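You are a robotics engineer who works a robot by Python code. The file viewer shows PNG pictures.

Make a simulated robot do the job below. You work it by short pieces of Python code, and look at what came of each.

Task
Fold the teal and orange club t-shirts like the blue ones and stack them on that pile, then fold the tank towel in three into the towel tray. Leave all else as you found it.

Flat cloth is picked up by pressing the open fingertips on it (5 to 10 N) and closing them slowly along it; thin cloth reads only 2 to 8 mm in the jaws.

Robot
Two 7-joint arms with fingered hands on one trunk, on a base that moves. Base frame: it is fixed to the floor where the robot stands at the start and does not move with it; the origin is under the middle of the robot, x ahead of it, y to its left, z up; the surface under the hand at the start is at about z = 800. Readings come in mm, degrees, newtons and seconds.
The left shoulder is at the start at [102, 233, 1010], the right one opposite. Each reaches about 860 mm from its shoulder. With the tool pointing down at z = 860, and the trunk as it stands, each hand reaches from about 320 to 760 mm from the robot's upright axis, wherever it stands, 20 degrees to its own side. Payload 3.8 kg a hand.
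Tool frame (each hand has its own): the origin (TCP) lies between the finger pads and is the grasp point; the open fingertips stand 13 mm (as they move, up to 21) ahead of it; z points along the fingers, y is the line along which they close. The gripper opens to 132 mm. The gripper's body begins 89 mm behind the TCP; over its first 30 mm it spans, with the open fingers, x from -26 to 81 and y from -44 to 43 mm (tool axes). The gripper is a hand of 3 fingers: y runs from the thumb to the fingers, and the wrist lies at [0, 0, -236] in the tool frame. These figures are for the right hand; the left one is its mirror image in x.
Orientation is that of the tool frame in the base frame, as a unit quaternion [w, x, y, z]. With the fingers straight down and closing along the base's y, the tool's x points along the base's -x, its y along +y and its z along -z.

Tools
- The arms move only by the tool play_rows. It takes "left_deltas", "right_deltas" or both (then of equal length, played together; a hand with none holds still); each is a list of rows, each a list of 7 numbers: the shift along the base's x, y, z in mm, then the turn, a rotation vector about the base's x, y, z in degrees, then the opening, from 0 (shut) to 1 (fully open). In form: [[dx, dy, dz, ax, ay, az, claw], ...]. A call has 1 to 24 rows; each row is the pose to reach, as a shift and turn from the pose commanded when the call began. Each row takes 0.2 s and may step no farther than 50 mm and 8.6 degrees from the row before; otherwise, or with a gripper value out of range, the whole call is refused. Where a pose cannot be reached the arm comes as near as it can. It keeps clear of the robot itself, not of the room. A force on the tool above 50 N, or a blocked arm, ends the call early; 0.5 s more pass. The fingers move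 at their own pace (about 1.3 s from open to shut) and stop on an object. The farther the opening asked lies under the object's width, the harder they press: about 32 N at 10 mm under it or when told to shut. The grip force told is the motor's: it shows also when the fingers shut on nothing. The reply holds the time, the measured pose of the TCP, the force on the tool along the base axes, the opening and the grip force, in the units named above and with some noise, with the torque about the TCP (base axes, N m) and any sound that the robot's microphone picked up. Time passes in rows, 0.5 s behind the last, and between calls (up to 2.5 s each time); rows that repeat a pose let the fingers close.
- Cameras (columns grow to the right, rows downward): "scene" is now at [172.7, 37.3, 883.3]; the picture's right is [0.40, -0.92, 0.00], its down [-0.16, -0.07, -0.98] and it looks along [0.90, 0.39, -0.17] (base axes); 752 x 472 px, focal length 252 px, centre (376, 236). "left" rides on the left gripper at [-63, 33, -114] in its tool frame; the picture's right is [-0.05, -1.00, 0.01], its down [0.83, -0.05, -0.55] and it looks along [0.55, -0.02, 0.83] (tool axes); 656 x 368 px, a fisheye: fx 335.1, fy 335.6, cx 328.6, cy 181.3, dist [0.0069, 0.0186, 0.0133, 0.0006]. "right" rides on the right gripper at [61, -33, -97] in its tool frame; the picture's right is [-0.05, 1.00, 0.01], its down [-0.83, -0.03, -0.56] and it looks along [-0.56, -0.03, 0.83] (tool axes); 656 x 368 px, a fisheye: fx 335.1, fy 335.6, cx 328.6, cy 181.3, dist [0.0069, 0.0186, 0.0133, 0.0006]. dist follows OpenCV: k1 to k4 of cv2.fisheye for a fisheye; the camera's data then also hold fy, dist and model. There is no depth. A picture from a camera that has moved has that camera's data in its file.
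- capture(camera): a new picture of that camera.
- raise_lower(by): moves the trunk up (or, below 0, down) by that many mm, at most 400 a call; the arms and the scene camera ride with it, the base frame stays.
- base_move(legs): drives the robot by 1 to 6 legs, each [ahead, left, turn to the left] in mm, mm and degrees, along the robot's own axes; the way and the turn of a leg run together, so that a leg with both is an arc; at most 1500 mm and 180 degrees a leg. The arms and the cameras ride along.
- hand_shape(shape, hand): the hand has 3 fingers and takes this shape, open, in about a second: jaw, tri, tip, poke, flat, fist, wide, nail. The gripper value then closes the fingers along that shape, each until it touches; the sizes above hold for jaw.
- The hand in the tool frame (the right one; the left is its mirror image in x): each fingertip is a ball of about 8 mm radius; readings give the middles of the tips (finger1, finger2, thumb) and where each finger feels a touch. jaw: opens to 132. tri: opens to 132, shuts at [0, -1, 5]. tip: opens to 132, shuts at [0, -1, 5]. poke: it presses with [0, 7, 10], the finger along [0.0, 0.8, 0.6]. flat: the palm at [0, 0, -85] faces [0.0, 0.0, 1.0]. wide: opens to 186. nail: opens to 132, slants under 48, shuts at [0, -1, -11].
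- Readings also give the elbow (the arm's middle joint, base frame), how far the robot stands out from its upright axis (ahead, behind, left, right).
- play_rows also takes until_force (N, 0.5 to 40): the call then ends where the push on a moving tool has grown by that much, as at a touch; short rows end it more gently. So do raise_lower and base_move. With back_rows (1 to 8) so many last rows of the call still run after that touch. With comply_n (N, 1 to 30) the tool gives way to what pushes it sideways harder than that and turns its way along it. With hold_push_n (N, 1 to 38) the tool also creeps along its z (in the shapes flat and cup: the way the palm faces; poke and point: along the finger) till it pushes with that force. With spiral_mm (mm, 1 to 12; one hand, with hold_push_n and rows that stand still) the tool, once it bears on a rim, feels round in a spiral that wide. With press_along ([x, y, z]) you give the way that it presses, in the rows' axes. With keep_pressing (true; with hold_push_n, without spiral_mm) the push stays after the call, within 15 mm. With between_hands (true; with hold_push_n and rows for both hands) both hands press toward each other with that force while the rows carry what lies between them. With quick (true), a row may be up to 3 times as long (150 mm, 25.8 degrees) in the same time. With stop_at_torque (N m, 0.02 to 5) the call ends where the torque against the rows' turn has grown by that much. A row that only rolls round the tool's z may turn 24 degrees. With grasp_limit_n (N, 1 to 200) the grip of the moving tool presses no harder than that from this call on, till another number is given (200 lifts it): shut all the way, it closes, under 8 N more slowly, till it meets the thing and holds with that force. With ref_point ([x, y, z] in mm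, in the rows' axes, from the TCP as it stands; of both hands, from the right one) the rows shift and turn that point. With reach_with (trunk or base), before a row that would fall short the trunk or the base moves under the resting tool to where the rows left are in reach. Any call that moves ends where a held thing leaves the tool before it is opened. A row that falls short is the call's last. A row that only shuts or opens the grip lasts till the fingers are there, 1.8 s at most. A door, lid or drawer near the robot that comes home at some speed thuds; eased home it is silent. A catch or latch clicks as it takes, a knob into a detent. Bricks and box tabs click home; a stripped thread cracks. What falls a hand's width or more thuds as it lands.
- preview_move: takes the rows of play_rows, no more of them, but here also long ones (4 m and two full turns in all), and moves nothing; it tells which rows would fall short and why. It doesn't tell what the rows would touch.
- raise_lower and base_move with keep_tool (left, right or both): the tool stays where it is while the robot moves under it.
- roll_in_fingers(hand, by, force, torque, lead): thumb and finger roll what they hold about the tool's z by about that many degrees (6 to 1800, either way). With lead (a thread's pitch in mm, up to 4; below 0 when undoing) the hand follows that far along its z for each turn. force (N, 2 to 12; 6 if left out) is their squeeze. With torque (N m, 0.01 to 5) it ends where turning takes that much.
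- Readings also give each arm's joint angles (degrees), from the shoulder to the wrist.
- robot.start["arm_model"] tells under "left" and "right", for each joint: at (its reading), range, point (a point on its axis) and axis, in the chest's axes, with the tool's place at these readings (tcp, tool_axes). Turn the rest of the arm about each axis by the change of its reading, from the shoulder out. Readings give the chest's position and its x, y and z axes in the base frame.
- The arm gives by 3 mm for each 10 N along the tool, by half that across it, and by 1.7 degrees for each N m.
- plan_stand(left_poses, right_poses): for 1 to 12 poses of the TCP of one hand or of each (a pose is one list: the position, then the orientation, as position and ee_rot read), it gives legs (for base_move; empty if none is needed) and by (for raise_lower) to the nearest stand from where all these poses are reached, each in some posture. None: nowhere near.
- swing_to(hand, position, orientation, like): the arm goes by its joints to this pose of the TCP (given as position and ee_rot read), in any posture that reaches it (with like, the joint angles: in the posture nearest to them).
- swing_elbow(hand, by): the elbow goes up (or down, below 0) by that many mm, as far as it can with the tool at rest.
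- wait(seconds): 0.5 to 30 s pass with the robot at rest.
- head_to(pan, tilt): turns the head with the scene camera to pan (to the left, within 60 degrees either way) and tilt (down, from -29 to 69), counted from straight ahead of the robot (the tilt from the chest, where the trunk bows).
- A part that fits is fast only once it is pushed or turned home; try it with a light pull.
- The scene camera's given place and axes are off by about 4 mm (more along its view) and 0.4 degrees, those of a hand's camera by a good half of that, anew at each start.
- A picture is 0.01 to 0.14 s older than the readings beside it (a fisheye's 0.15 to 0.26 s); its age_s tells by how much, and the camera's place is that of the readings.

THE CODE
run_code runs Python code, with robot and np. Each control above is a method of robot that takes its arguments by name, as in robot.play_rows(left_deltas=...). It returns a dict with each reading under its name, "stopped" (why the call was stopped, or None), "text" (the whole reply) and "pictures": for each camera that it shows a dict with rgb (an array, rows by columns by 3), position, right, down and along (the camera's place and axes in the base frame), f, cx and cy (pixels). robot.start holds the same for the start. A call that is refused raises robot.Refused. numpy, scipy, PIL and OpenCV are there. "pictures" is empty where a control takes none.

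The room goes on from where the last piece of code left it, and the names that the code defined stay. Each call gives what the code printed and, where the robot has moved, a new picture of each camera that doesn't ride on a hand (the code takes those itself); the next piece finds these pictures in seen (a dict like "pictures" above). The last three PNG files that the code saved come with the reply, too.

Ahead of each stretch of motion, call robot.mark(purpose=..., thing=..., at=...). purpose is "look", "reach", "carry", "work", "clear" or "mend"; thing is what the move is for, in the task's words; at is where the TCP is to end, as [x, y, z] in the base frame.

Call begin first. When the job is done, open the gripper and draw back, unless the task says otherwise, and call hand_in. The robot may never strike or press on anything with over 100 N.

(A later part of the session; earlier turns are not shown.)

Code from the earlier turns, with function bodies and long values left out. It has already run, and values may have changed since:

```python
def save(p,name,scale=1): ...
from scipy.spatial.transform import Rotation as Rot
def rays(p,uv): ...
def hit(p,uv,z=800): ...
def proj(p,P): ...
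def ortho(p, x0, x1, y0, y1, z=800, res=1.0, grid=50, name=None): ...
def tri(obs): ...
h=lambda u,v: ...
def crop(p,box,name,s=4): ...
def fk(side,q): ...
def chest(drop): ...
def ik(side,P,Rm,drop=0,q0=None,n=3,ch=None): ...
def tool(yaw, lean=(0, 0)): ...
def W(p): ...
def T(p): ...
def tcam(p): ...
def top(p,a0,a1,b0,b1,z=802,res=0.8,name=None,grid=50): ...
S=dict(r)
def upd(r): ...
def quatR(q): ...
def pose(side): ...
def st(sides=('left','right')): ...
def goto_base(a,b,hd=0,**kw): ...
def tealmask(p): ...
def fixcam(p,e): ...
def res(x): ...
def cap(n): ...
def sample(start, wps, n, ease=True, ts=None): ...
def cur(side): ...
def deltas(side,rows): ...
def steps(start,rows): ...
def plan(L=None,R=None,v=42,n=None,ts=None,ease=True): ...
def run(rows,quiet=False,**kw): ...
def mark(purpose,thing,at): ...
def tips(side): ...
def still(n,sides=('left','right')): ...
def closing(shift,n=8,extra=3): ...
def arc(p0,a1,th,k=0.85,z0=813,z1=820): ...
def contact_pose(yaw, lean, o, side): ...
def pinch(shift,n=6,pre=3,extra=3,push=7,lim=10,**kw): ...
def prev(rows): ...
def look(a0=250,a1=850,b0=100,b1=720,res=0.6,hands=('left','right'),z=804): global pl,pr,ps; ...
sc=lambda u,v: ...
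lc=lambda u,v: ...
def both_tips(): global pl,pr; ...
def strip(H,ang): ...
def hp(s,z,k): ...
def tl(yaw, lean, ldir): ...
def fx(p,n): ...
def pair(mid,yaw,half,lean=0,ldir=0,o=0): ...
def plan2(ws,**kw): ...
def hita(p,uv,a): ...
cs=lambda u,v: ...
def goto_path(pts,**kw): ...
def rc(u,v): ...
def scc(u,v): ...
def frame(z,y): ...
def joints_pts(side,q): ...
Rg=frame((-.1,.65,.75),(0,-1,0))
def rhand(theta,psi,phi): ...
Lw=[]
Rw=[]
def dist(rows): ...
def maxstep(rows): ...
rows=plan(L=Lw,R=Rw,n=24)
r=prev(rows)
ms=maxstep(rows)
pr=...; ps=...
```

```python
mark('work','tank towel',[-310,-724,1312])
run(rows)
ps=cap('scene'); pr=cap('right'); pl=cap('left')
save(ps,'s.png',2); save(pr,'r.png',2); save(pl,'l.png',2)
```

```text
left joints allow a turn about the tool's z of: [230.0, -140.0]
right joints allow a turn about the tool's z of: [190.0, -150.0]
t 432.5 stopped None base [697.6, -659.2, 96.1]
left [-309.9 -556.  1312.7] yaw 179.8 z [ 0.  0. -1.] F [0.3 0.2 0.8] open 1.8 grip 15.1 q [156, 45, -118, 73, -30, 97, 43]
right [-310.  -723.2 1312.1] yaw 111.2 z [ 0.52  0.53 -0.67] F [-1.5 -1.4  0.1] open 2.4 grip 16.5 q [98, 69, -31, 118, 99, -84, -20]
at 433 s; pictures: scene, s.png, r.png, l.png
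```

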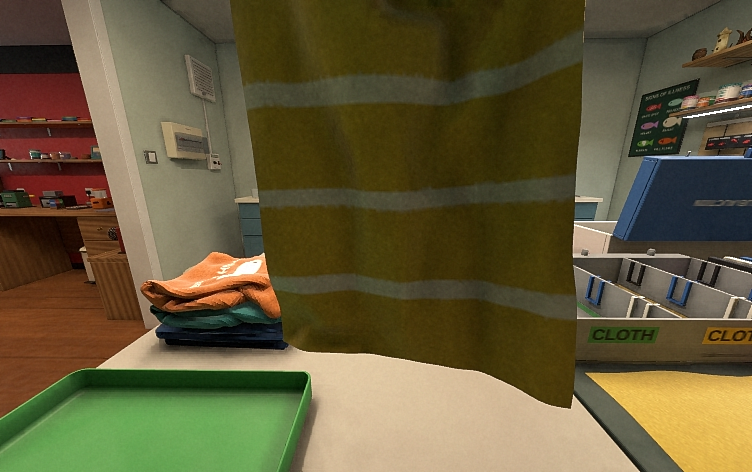

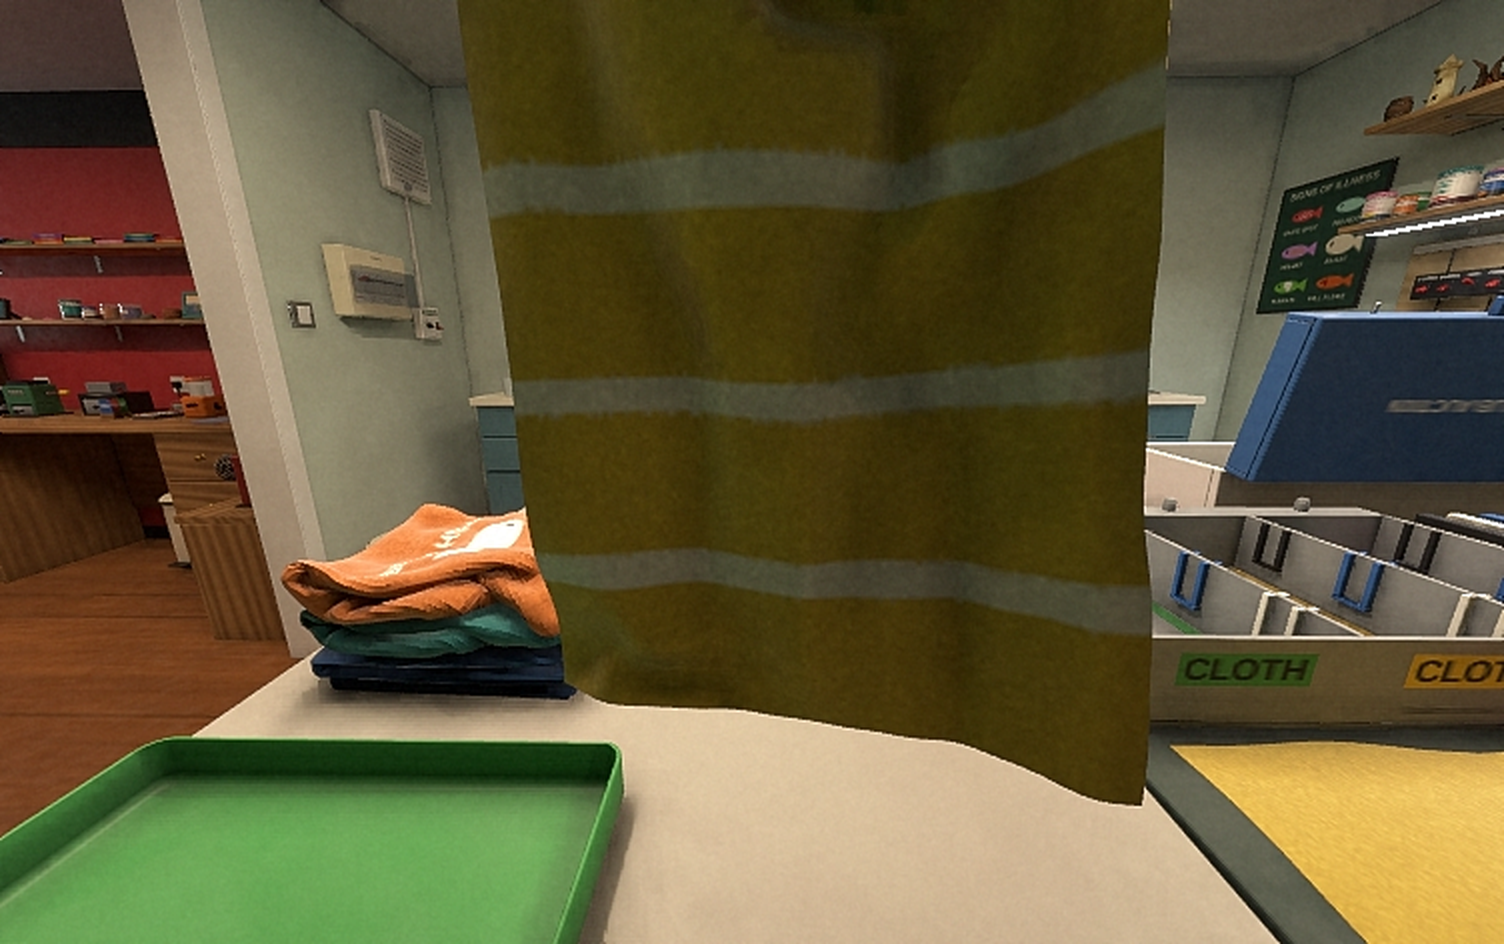

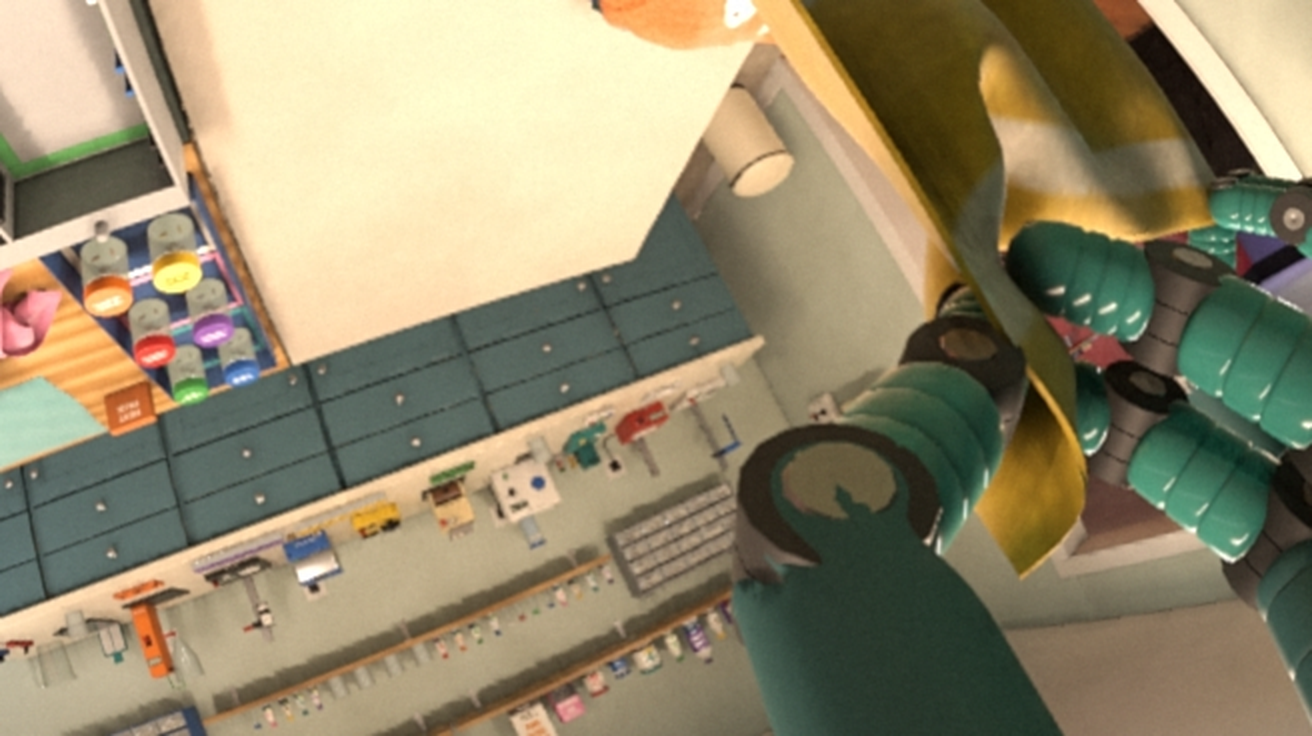

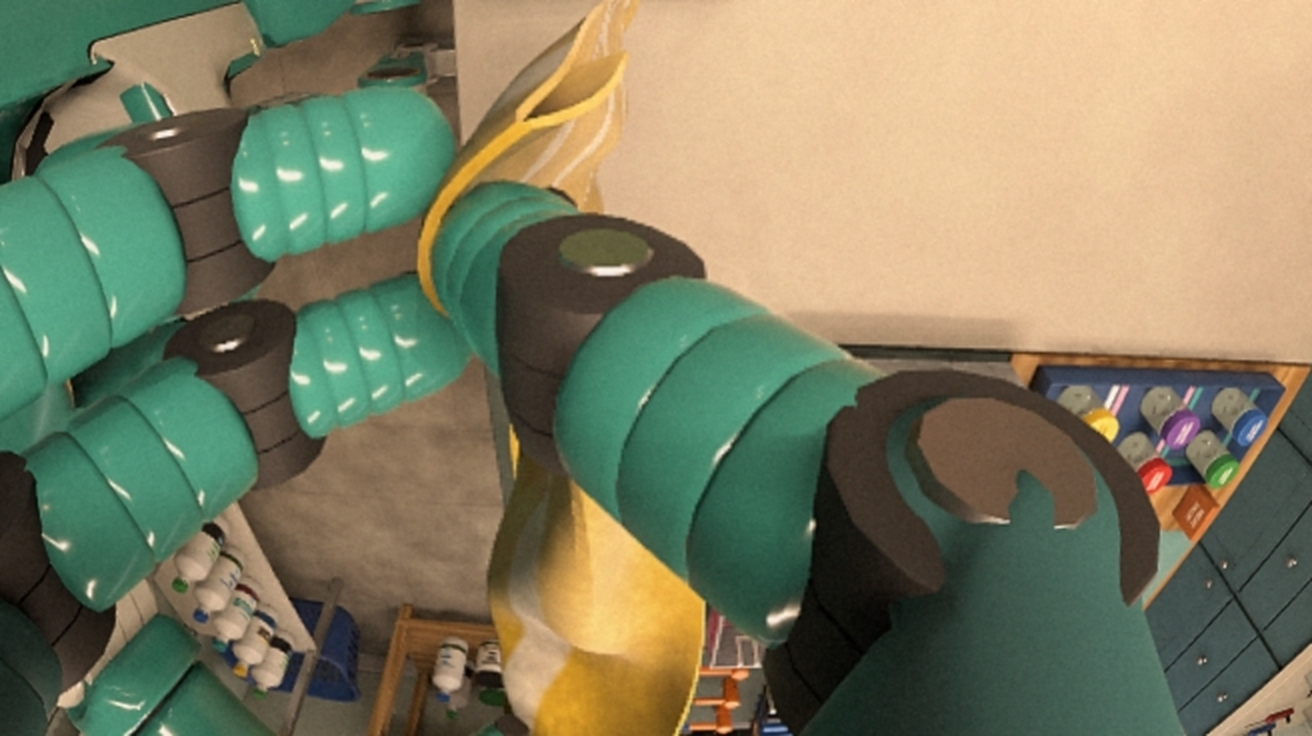

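```python
S_=tcam(ps); R_=tcam(pr); L_=tcam(pl)
def ata(p,uv,a):
    d=rays(p,np.array([uv],float))[0]; return p['position']+d*((a-p['position'][0])/d[0])
for nm,pts in dict(left=[(486,192),(512,398),(540,568),(567,680)],mid=[(810,182),(810,402),(810,581),(810,722)],right=[(1164,97),(1147,374),(1148,610),(1142,805)]).items():
    for a in (-300,-320,-340):
        print(nm,a,[ata(S_,h(*u),a)[1:].round().tolist() for u in pts])
crop(pr,(440,0,656,300),'c2.png',4)
for nm,uv in dict(cornerR=(1020,575),).items():
    d=rays(R_,np.array([h(*uv)]))[0]; d/=np.linalg.norm(d); print([ (R_['position']+d*t).round() for t in (100,110,120,130,140)])
print(R_['position'],tips('right'),tips('left'))
```

```text
left -300 [[-537.0, 1145.0], [-538.0, 1070.0], [-541.0, 996.0], [-548.0, 940.0]]
left -320 [[-547.0, 1140.0], [-548.0, 1072.0], [-551.0, 1005.0], [-557.0, 955.0]]
left -340 [[-557.0, 1134.0], [-558.0, 1074.0], [-560.0, 1015.0], [-566.0, 969.0]]
mid -300 [[-655.0, 1147.0], [-657.0, 1068.0], [-659.0, 991.0], [-661.0, 918.0]]
mid -320 [[-654.0, 1142.0], [-655.0, 1071.0], [-657.0, 1000.0], [-659.0, 935.0]]
mid -340 [[-652.0, 1136.0], [-654.0, 1073.0], [-655.0, 1010.0], [-656.0, 952.0]]
right -300 [[-776.0, 1172.0], [-788.0, 1079.0], [-807.0, 978.0], [-824.0, 872.0]]
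right -320 [[-762.0, 1164.0], [-773.0, 1080.0], [-790.0, 989.0], [-805.0, 894.0]]
right -340 [[-749.0, 1156.0], [-758.0, 1081.0], [-773.0, 1000.0], [-787.0, 916.0]]
[array([-316., -746., 1343.]), array([-310., -739., 1346.]), array([-303., -733., 1349.]), array([-296., -726., 1352.]), array([-290., -719., 1355.])]
[-383.80517665 -813.79535182 1313.34801617] [[-319.14716117 -715.64803788 1304.7261213 ]
 [-300.8482441  -714.34987004 1319.7878076 ]
 [-308.99114777 -725.75000291 1309.85502902]] [[-317.63620076 -544.43139706 1308.91184077]
 [-317.92720888 -568.52563772 1307.61844167]
 [-303.98650651 -555.49176582 1310.42646604]]
at 433 s; pictures: c2.png
```

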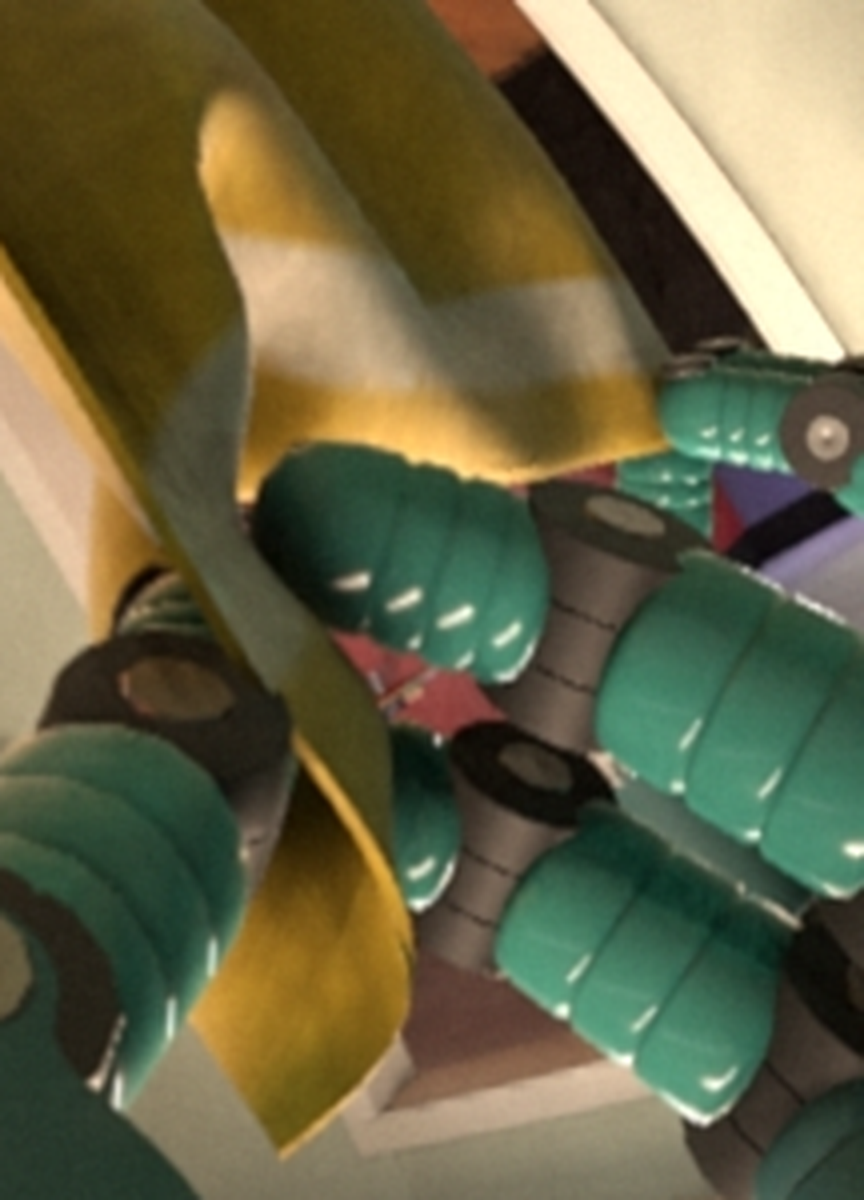

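```python
mark('carry','tank towel',[-366,-465,1312])
goto_base(-770,-372,0)
upd(robot.head_to(pan=0,tilt=46))
st()
ps=cap('scene'); save(ps,'s.png',2)
S_=tcam(ps); print(S_['position'],S_['along'])
top(ps,-470,-150,-600,-170,z=835,res=0.5,name='t.png')
```

```text
t 437.4 stopped None base [440.5, -732.9, 94.5]
left [-361.8 -301.2 1312.4] yaw 177.9 z [ 0.  0. -1.] F [-0.2  0.4  1.1] open 1.8 grip 15.2 q [156, 45, -118, 73, -30, 97, 43]
right [-367.2 -468.6 1312. ] yaw 109.5 z [ 0.54  0.51 -0.67] F [-1.5 -1.6  0.1] open 2.4 grip 16.0 q [98, 69, -31, 118, 100, -84, -20]
[-571.4591739  -377.16474583 1035.60782714] [ 0.69233994 -0.00779406 -0.7214448 ]
at 438 s; pictures: scene, s.png, t.png
```

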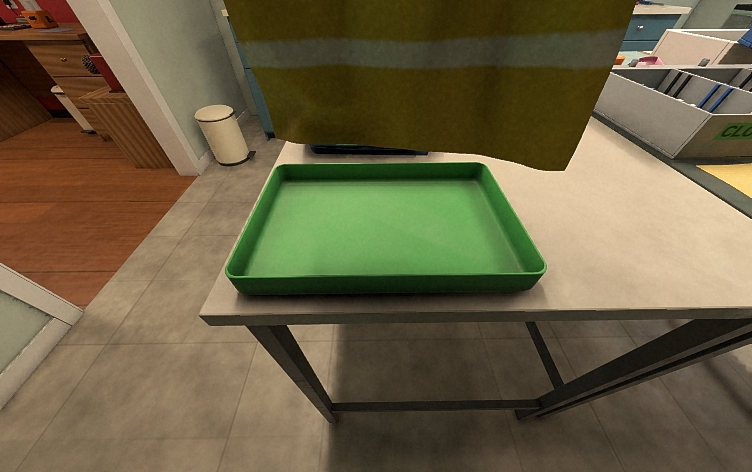

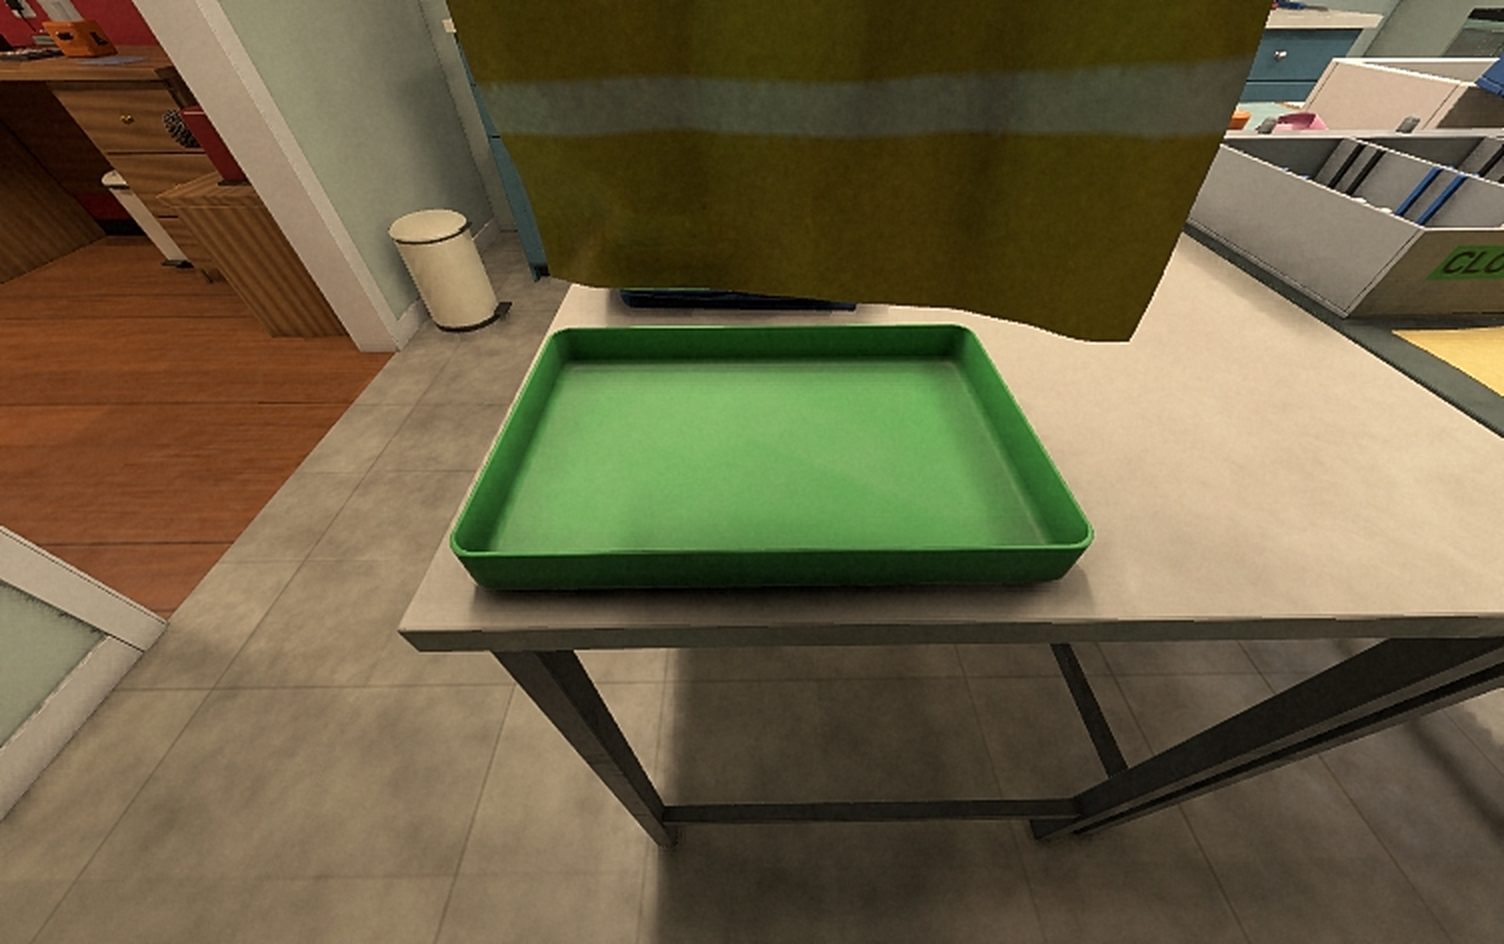

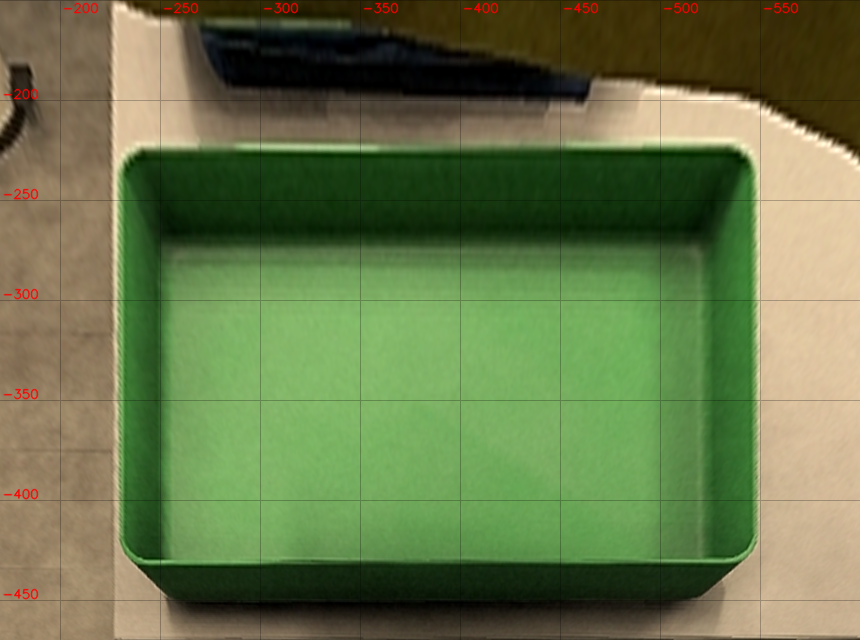

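```python
def mv(P):
    th=np.arctan2(-468.6+301.2,-367.2+361.8)-np.arctan2(-723.2+556,-310+309.9)
    c,s=np.cos(th),np.sin(th); q=np.array(P[:2])-[-309.9,-556]
    return np.array([-361.8+c*q[0]-s*q[1],-301.2+s*q[0]+c*q[1],P[2]])
def tri2(A,B,uv):
    A,B=mv(A),mv(B); d=rays(S_,np.array([h(*uv)]))[0]; o=S_['position']
    M=np.c_[B-A,-d]; t=np.linalg.lstsq(M,o-A,rcond=None)[0]
    return (A+t[0]*(B-A)).round(),(o+t[1]*d).round()
print('BL',tri2((-300,-548,940),(-340,-566,969),(553,277)))
print('BR',tri2((-300,-824,872),(-340,-787,916),(1130,340)))
print('s5L',tri2((-300,-541,996),(-340,-560,1015),(490,107)))
print('s5R',tri2((-300,-807,978),(-340,-773,1000),(1240,97)))
import time
def simcloth(path,ell=20.,Lc=385.,mu=0.4,muc=0.6,N=49,state=None,th=3.,floor=805.,dt=2.5e-4,snap=()):
    # path: list of (t,a,z,angle deg of cloth leaving the pinch: -90 = straight down, -180 = toward the robot)
    P=np.array(path,float); ds=Lc/(N-1); g=9810.; B=g*ell**3; EA=g*400/0.012
    if state is None:
        x=np.c_[np.full(N,P[0,1]),P[0,2]-ds*np.arange(N)]; x[:,0]-=0.002*ds*np.arange(N); v=np.zeros((N,2))
    else: x,v=state[0].copy(),state[1].copy()
    kc=4e6/4; out=[]; st_=np.zeros(N); sc_=np.zeros(N)
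    ii=np.arange(N); far=np.abs(ii[:,None]-ii[None,:-1]-0.5)>2
    ts=np.arange(P[0,0],P[-1,0],dt); A=np.interp(ts,P[:,0],P[:,1]); Z=np.interp(ts,P[:,0],P[:,2]); An=np.radians(np.interp(ts,P[:,0],P[:,3]))
    snap=list(snap); J=None
    for k,t in enumerate(ts):
        x[0]=A[k],Z[k]; x[1]=x[0]+ds*np.array([np.cos(An[k]),np.sin(An[k])])
        e=x[1:]-x[:-1]; l=np.hypot(e[:,0],e[:,1]); u=e/l[:,None]
        dv=((v[1:]-v[:-1])*u).sum(1)
        T_=(EA*(l/ds-1)/ds+300*dv)[:,None]*u
        f=np.zeros((N,2)); f[:-1]+=T_; f[1:]-=T_
        ang=np.arctan2(u[:-1,0]*u[1:,1]-u[:-1,1]*u[1:,0],(u[:-1]*u[1:]).sum(1))
        M=np.r_[0,B*ang/ds,0]; Q=((M[1:]-M[:-1])/l/ds)[:,None]*np.c_[-u[:,1],u[:,0]]
        f[1:]+=Q; f[:-1]-=Q
        f[:,1]-=g; f-=6*v
        pen=np.maximum(floor+th/2-x[:,1],0); Nf=np.maximum(kc*pen-300*v[:,1]*(pen>0),0)
        st_=np.clip(st_-kc*v[:,0]*dt,-mu*Nf,mu*Nf); f[:,1]+=Nf; f[:,0]+=st_
        if k%8==0:
            d=x[:,None,:]-x[None,:-1,:]; tt=np.clip((d*u[None]).sum(2)/l,0,1); r=d-tt[...,None]*e[None]
            D=np.where(far,np.hypot(r[...,0],r[...,1]),1e9); J=D.argmin(1); I=np.where(D[ii,J]<th+2.5)[0]; J=J[I]
        if len(I):
            d=x[I]-x[J]; tt=np.clip((d*u[J]).sum(1)/l[J],0,1); r=d-tt[:,None]*e[J]; D=np.hypot(r[:,0],r[:,1])+1e-9; n=r/D[:,None]
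            vr=v[I]-(v[J]*(1-tt[:,None])+v[J+1]*tt[:,None]); tn=np.c_[-n[:,1],n[:,0]]
            Nc=np.maximum(kc/2*(th-D)-100*(vr*n).sum(1),0)*(D<th)
            sc_[I]=np.clip(sc_[I]-kc/2*(vr*tn).sum(1)*dt,-muc*Nc,muc*Nc)
            F=Nc[:,None]*n+sc_[I][:,None]*tn
            f[I]+=F; np.add.at(f,J,-F*(1-tt[:,None])); np.add.at(f,J+1,-F*tt[:,None])
        v+=f*dt; v[:2]=0; x+=v*dt
        if snap and t>=snap[0]-dt*1.5: out.append(x.copy()); snap.pop(0)
    out.append(x.copy())
    return out,(x,v)
import cv2
def drawsim(sets,name):
    ims=[]
    for lab,outs in sets:
        im=np.full((560,520,3),255,np.uint8)
        px=lambda p:(int((p[0]+450)*2),int((1070-p[1])*2))
        cv2.polylines(im,[np.array([px(p) for p in [(-430,835),(-427,805),(-227,805),(-224,835)]])],False,(0,160,0),2)
        for a in range(-450,-190,50): cv2.line(im,px((a,800)),px((a,1070)),(225,225,225),1); cv2.putText(im,str(a),px((a,792)),0,0.4,(0,0,0))
        for i,x in enumerate(outs):
            c=int(200*(1-(i+1)/len(outs))); cv2.polylines(im,[np.array([px(p) for p in x])],False,(255 if i==len(outs)-1 else c,c if i<len(outs)-1 else 0,c),1+(i==len(outs)-1),cv2.LINE_AA)
        cv2.putText(im,lab,(5,15),0,0.5,(0,0,0)); ims.append(im)
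    from PIL import Image
    Image.fromarray(np.hstack(ims)).save(name)
t0=time.time()
path=[(0,-385,1200,-90),(0.3,-375,1185,-90),(1.6,-265,1075,-90),(2.0,-255,1045,-90),(2.5,-285,1020,-90),(3.6,-390,940,-90),(4.0,-395,905,-90),(4.5,-365,880,-110),(5.5,-277,825,-140),(5.8,-277,825,-140)]
o,_=simcloth(path,ell=20,snap=[1.6,2,2.5,3,3.6,4,4.5,5]); print(time.time()-t0)
drawsim([('20',o)],'sim.png')
```

```text
BL (array([-328., -284.,  923.]), array([-329., -282.,  923.]))
BR (array([-424., -507.,  944.]), array([-424., -506.,  944.]))
s5L (array([-352., -287.,  996.]), array([-352., -286.,  996.]))
s5R (array([-415., -503., 1009.]), array([-415., -503., 1009.]))
2.466139316558838
at 438 s; pictures: sim.png
```

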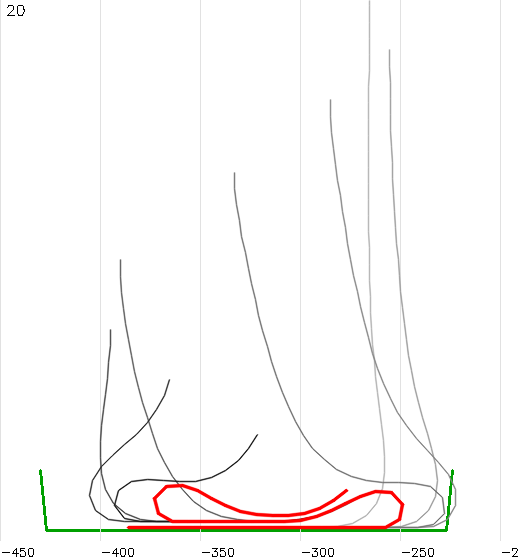

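```python
mark('carry','tank towel',[-392,-486,1221])
rows=plan(L=[(np.array([-395,-303,1240.]),tool(180),0)],R=[(np.array([-388,-486,1221.]),rhand(90,50,50),0)],v=14)
print(len(rows['left']),dist(rows))
r=prev(rows)
if 'every row is in reach' in r['text']:
    run(rows)
    ps=cap('scene'); pr=cap('right'); pl=cap('left')
    save(ps,'s.png',2); save(pr,'r.png',2); save(pl,'l.png',2)
```

```text
9 [169, 170, 172, 174, 177, 179, 181, 183, 184]
preview 9 rows: every row is in reach
left joints allow a turn about the tool's z of: [250.0, -130.0]
right joints allow a turn about the tool's z of: [200.0, -140.0]
t 440.0 stopped None base [440.5, -732.9, 94.5]
left [-394.9 -303.  1239.7] yaw -179.8 z [-0. -0. -1.] F [-0.2  0.4  0.7] open 1.8 grip 14.9 q [152, 52, -112, 94, -36, 86, 57]
right [-388.9 -485.7 1220.7] yaw 122.4 z [ 0.59  0.64 -0.49] F [-2.1 -1.7  0.4] open 2.1 grip 15.9 q [65, 84, -18, 141, 89, -57, -26]
at 440 s; pictures: scene, s.png, r.png, l.png
```

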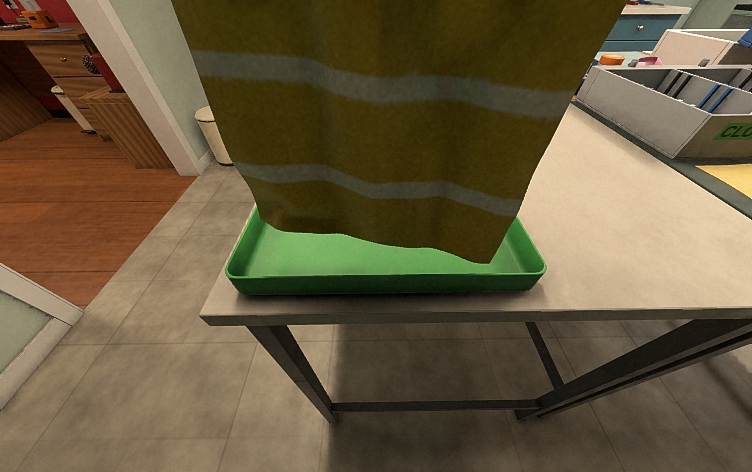

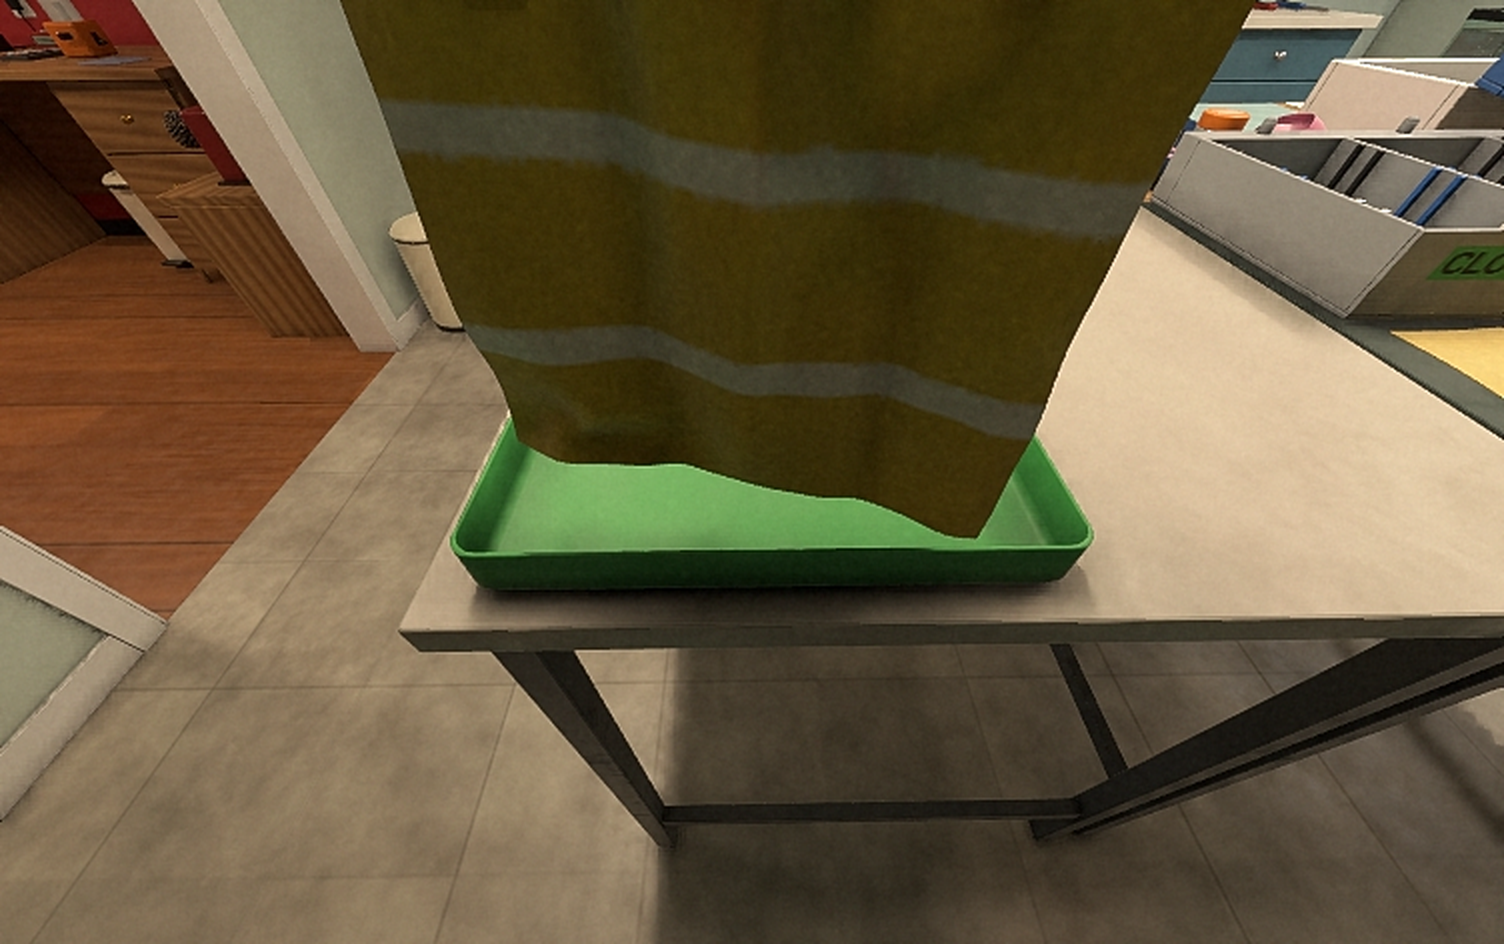

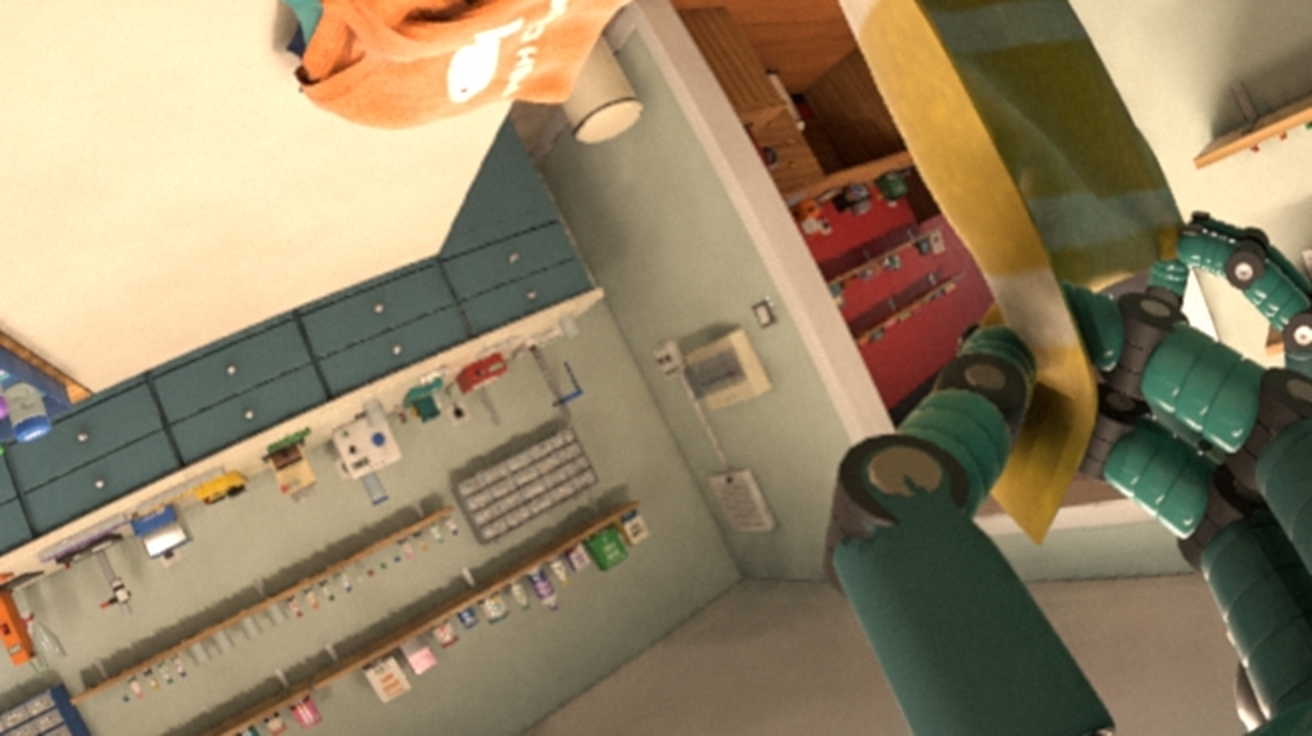

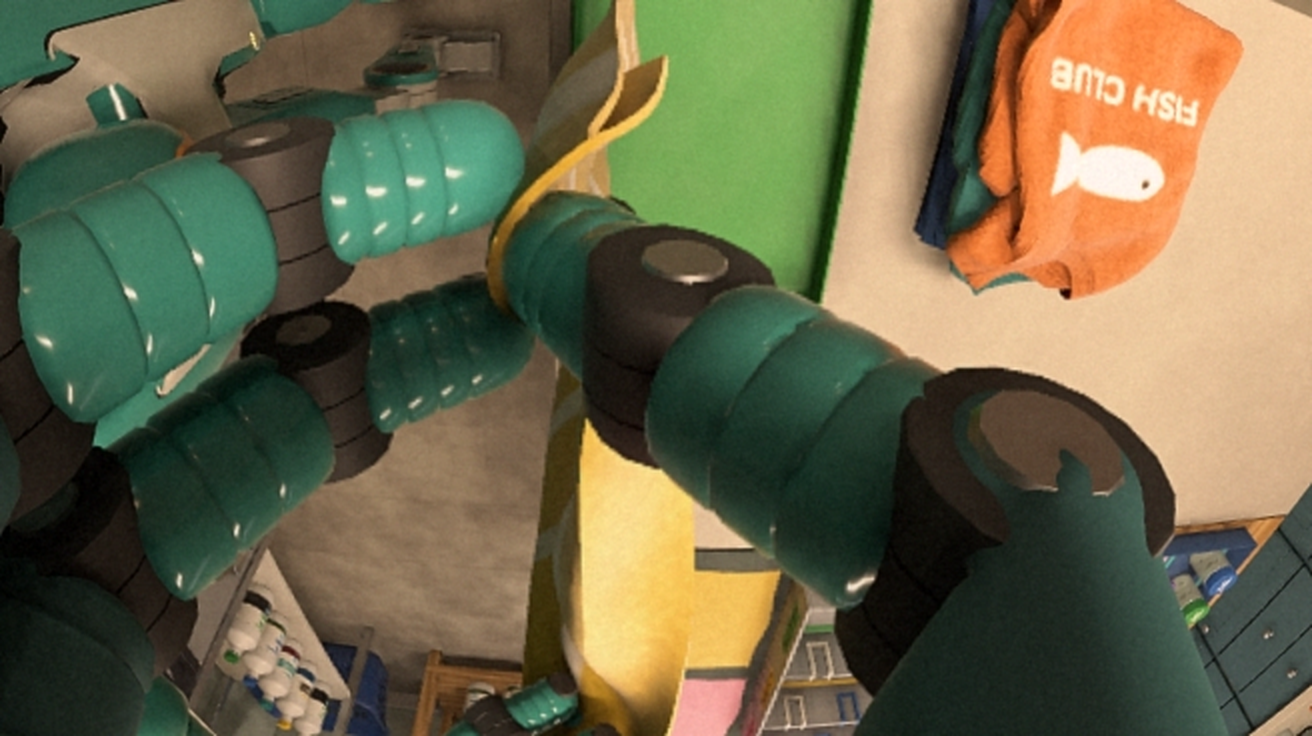

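```python
S_=tcam(ps)
print(hit(S_,h(518,440),850),hit(S_,h(980,537),850))
def ZW(lst):
    Lw=[];Rw=[]
    for (la,lz,ra,rz,lb,rb,RL,RR) in lst:
        Lw.append((np.array([la,lb,lz],float),RL,0)); Rw.append((np.array([ra,rb,rz],float),RR,0))
    return Lw,Rw
Rr1=rhand(90,50,50); Rr2=rhand(90,42,55)
Lw,Rw=ZW([(-413,1218,-370,1199,-310,-488,tool(180),Rr1),
          (-406,1197,-365,1178,-310,-488,tool(180),Rr1),
          (-364,1173,-336,1154,-309,-490,tool(180),Rr1),
          (-305,1120,-297,1101,-308,-491,tool(180),Rr2),
          (-270,1078,-270,1059,-308,-491,tool(180),Rr2)])
rows=plan(L=Lw,R=Rw,v=20)
print(len(rows['left']),dist(rows))
r=prev(rows)
if 'every row is in reach' in r['text']:
    mark('work','tank towel',[-270,-491,1059])
    run(rows)
    ps=cap('scene'); pr=cap('right'); pl=cap('left')
    save(ps,'s.png',2); save(pr,'r.png',2); save(pl,'l.png',2)
```

```text
[[-366.66098826 -251.42075072  850.        ]] [[-434.92950705 -482.25524424  850.        ]]
15 [183, 183, 184, 183, 182, 183, 184, 184, 184, 184, 184, 184, 184, 184, 184]
preview 15 rows: every row is in reach
left joints allow a turn about the tool's z of: [230.0, -140.0]
right joints allow a turn about the tool's z of: [250.0, -140.0]
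t 444.4 stopped None base [440.5, -732.9, 94.5]
left [-270.  -308.3 1078.1] yaw 179.9 z [ 0.  0. -1.] F [-0.3  0.7  0.5] open 1.8 grip 15.4 q [131, 40, -117, 80, -46, 72, 49]
right [-269.1 -491.4 1059.5] yaw 115.3 z [ 0.55  0.57 -0.61] F [-1.8 -1.6  0.5] open 2.1 grip 15.7 q [57, 67, -37, 123, 70, -54, -37]
at 445 s; pictures: scene, s.png, r.png, l.png
```

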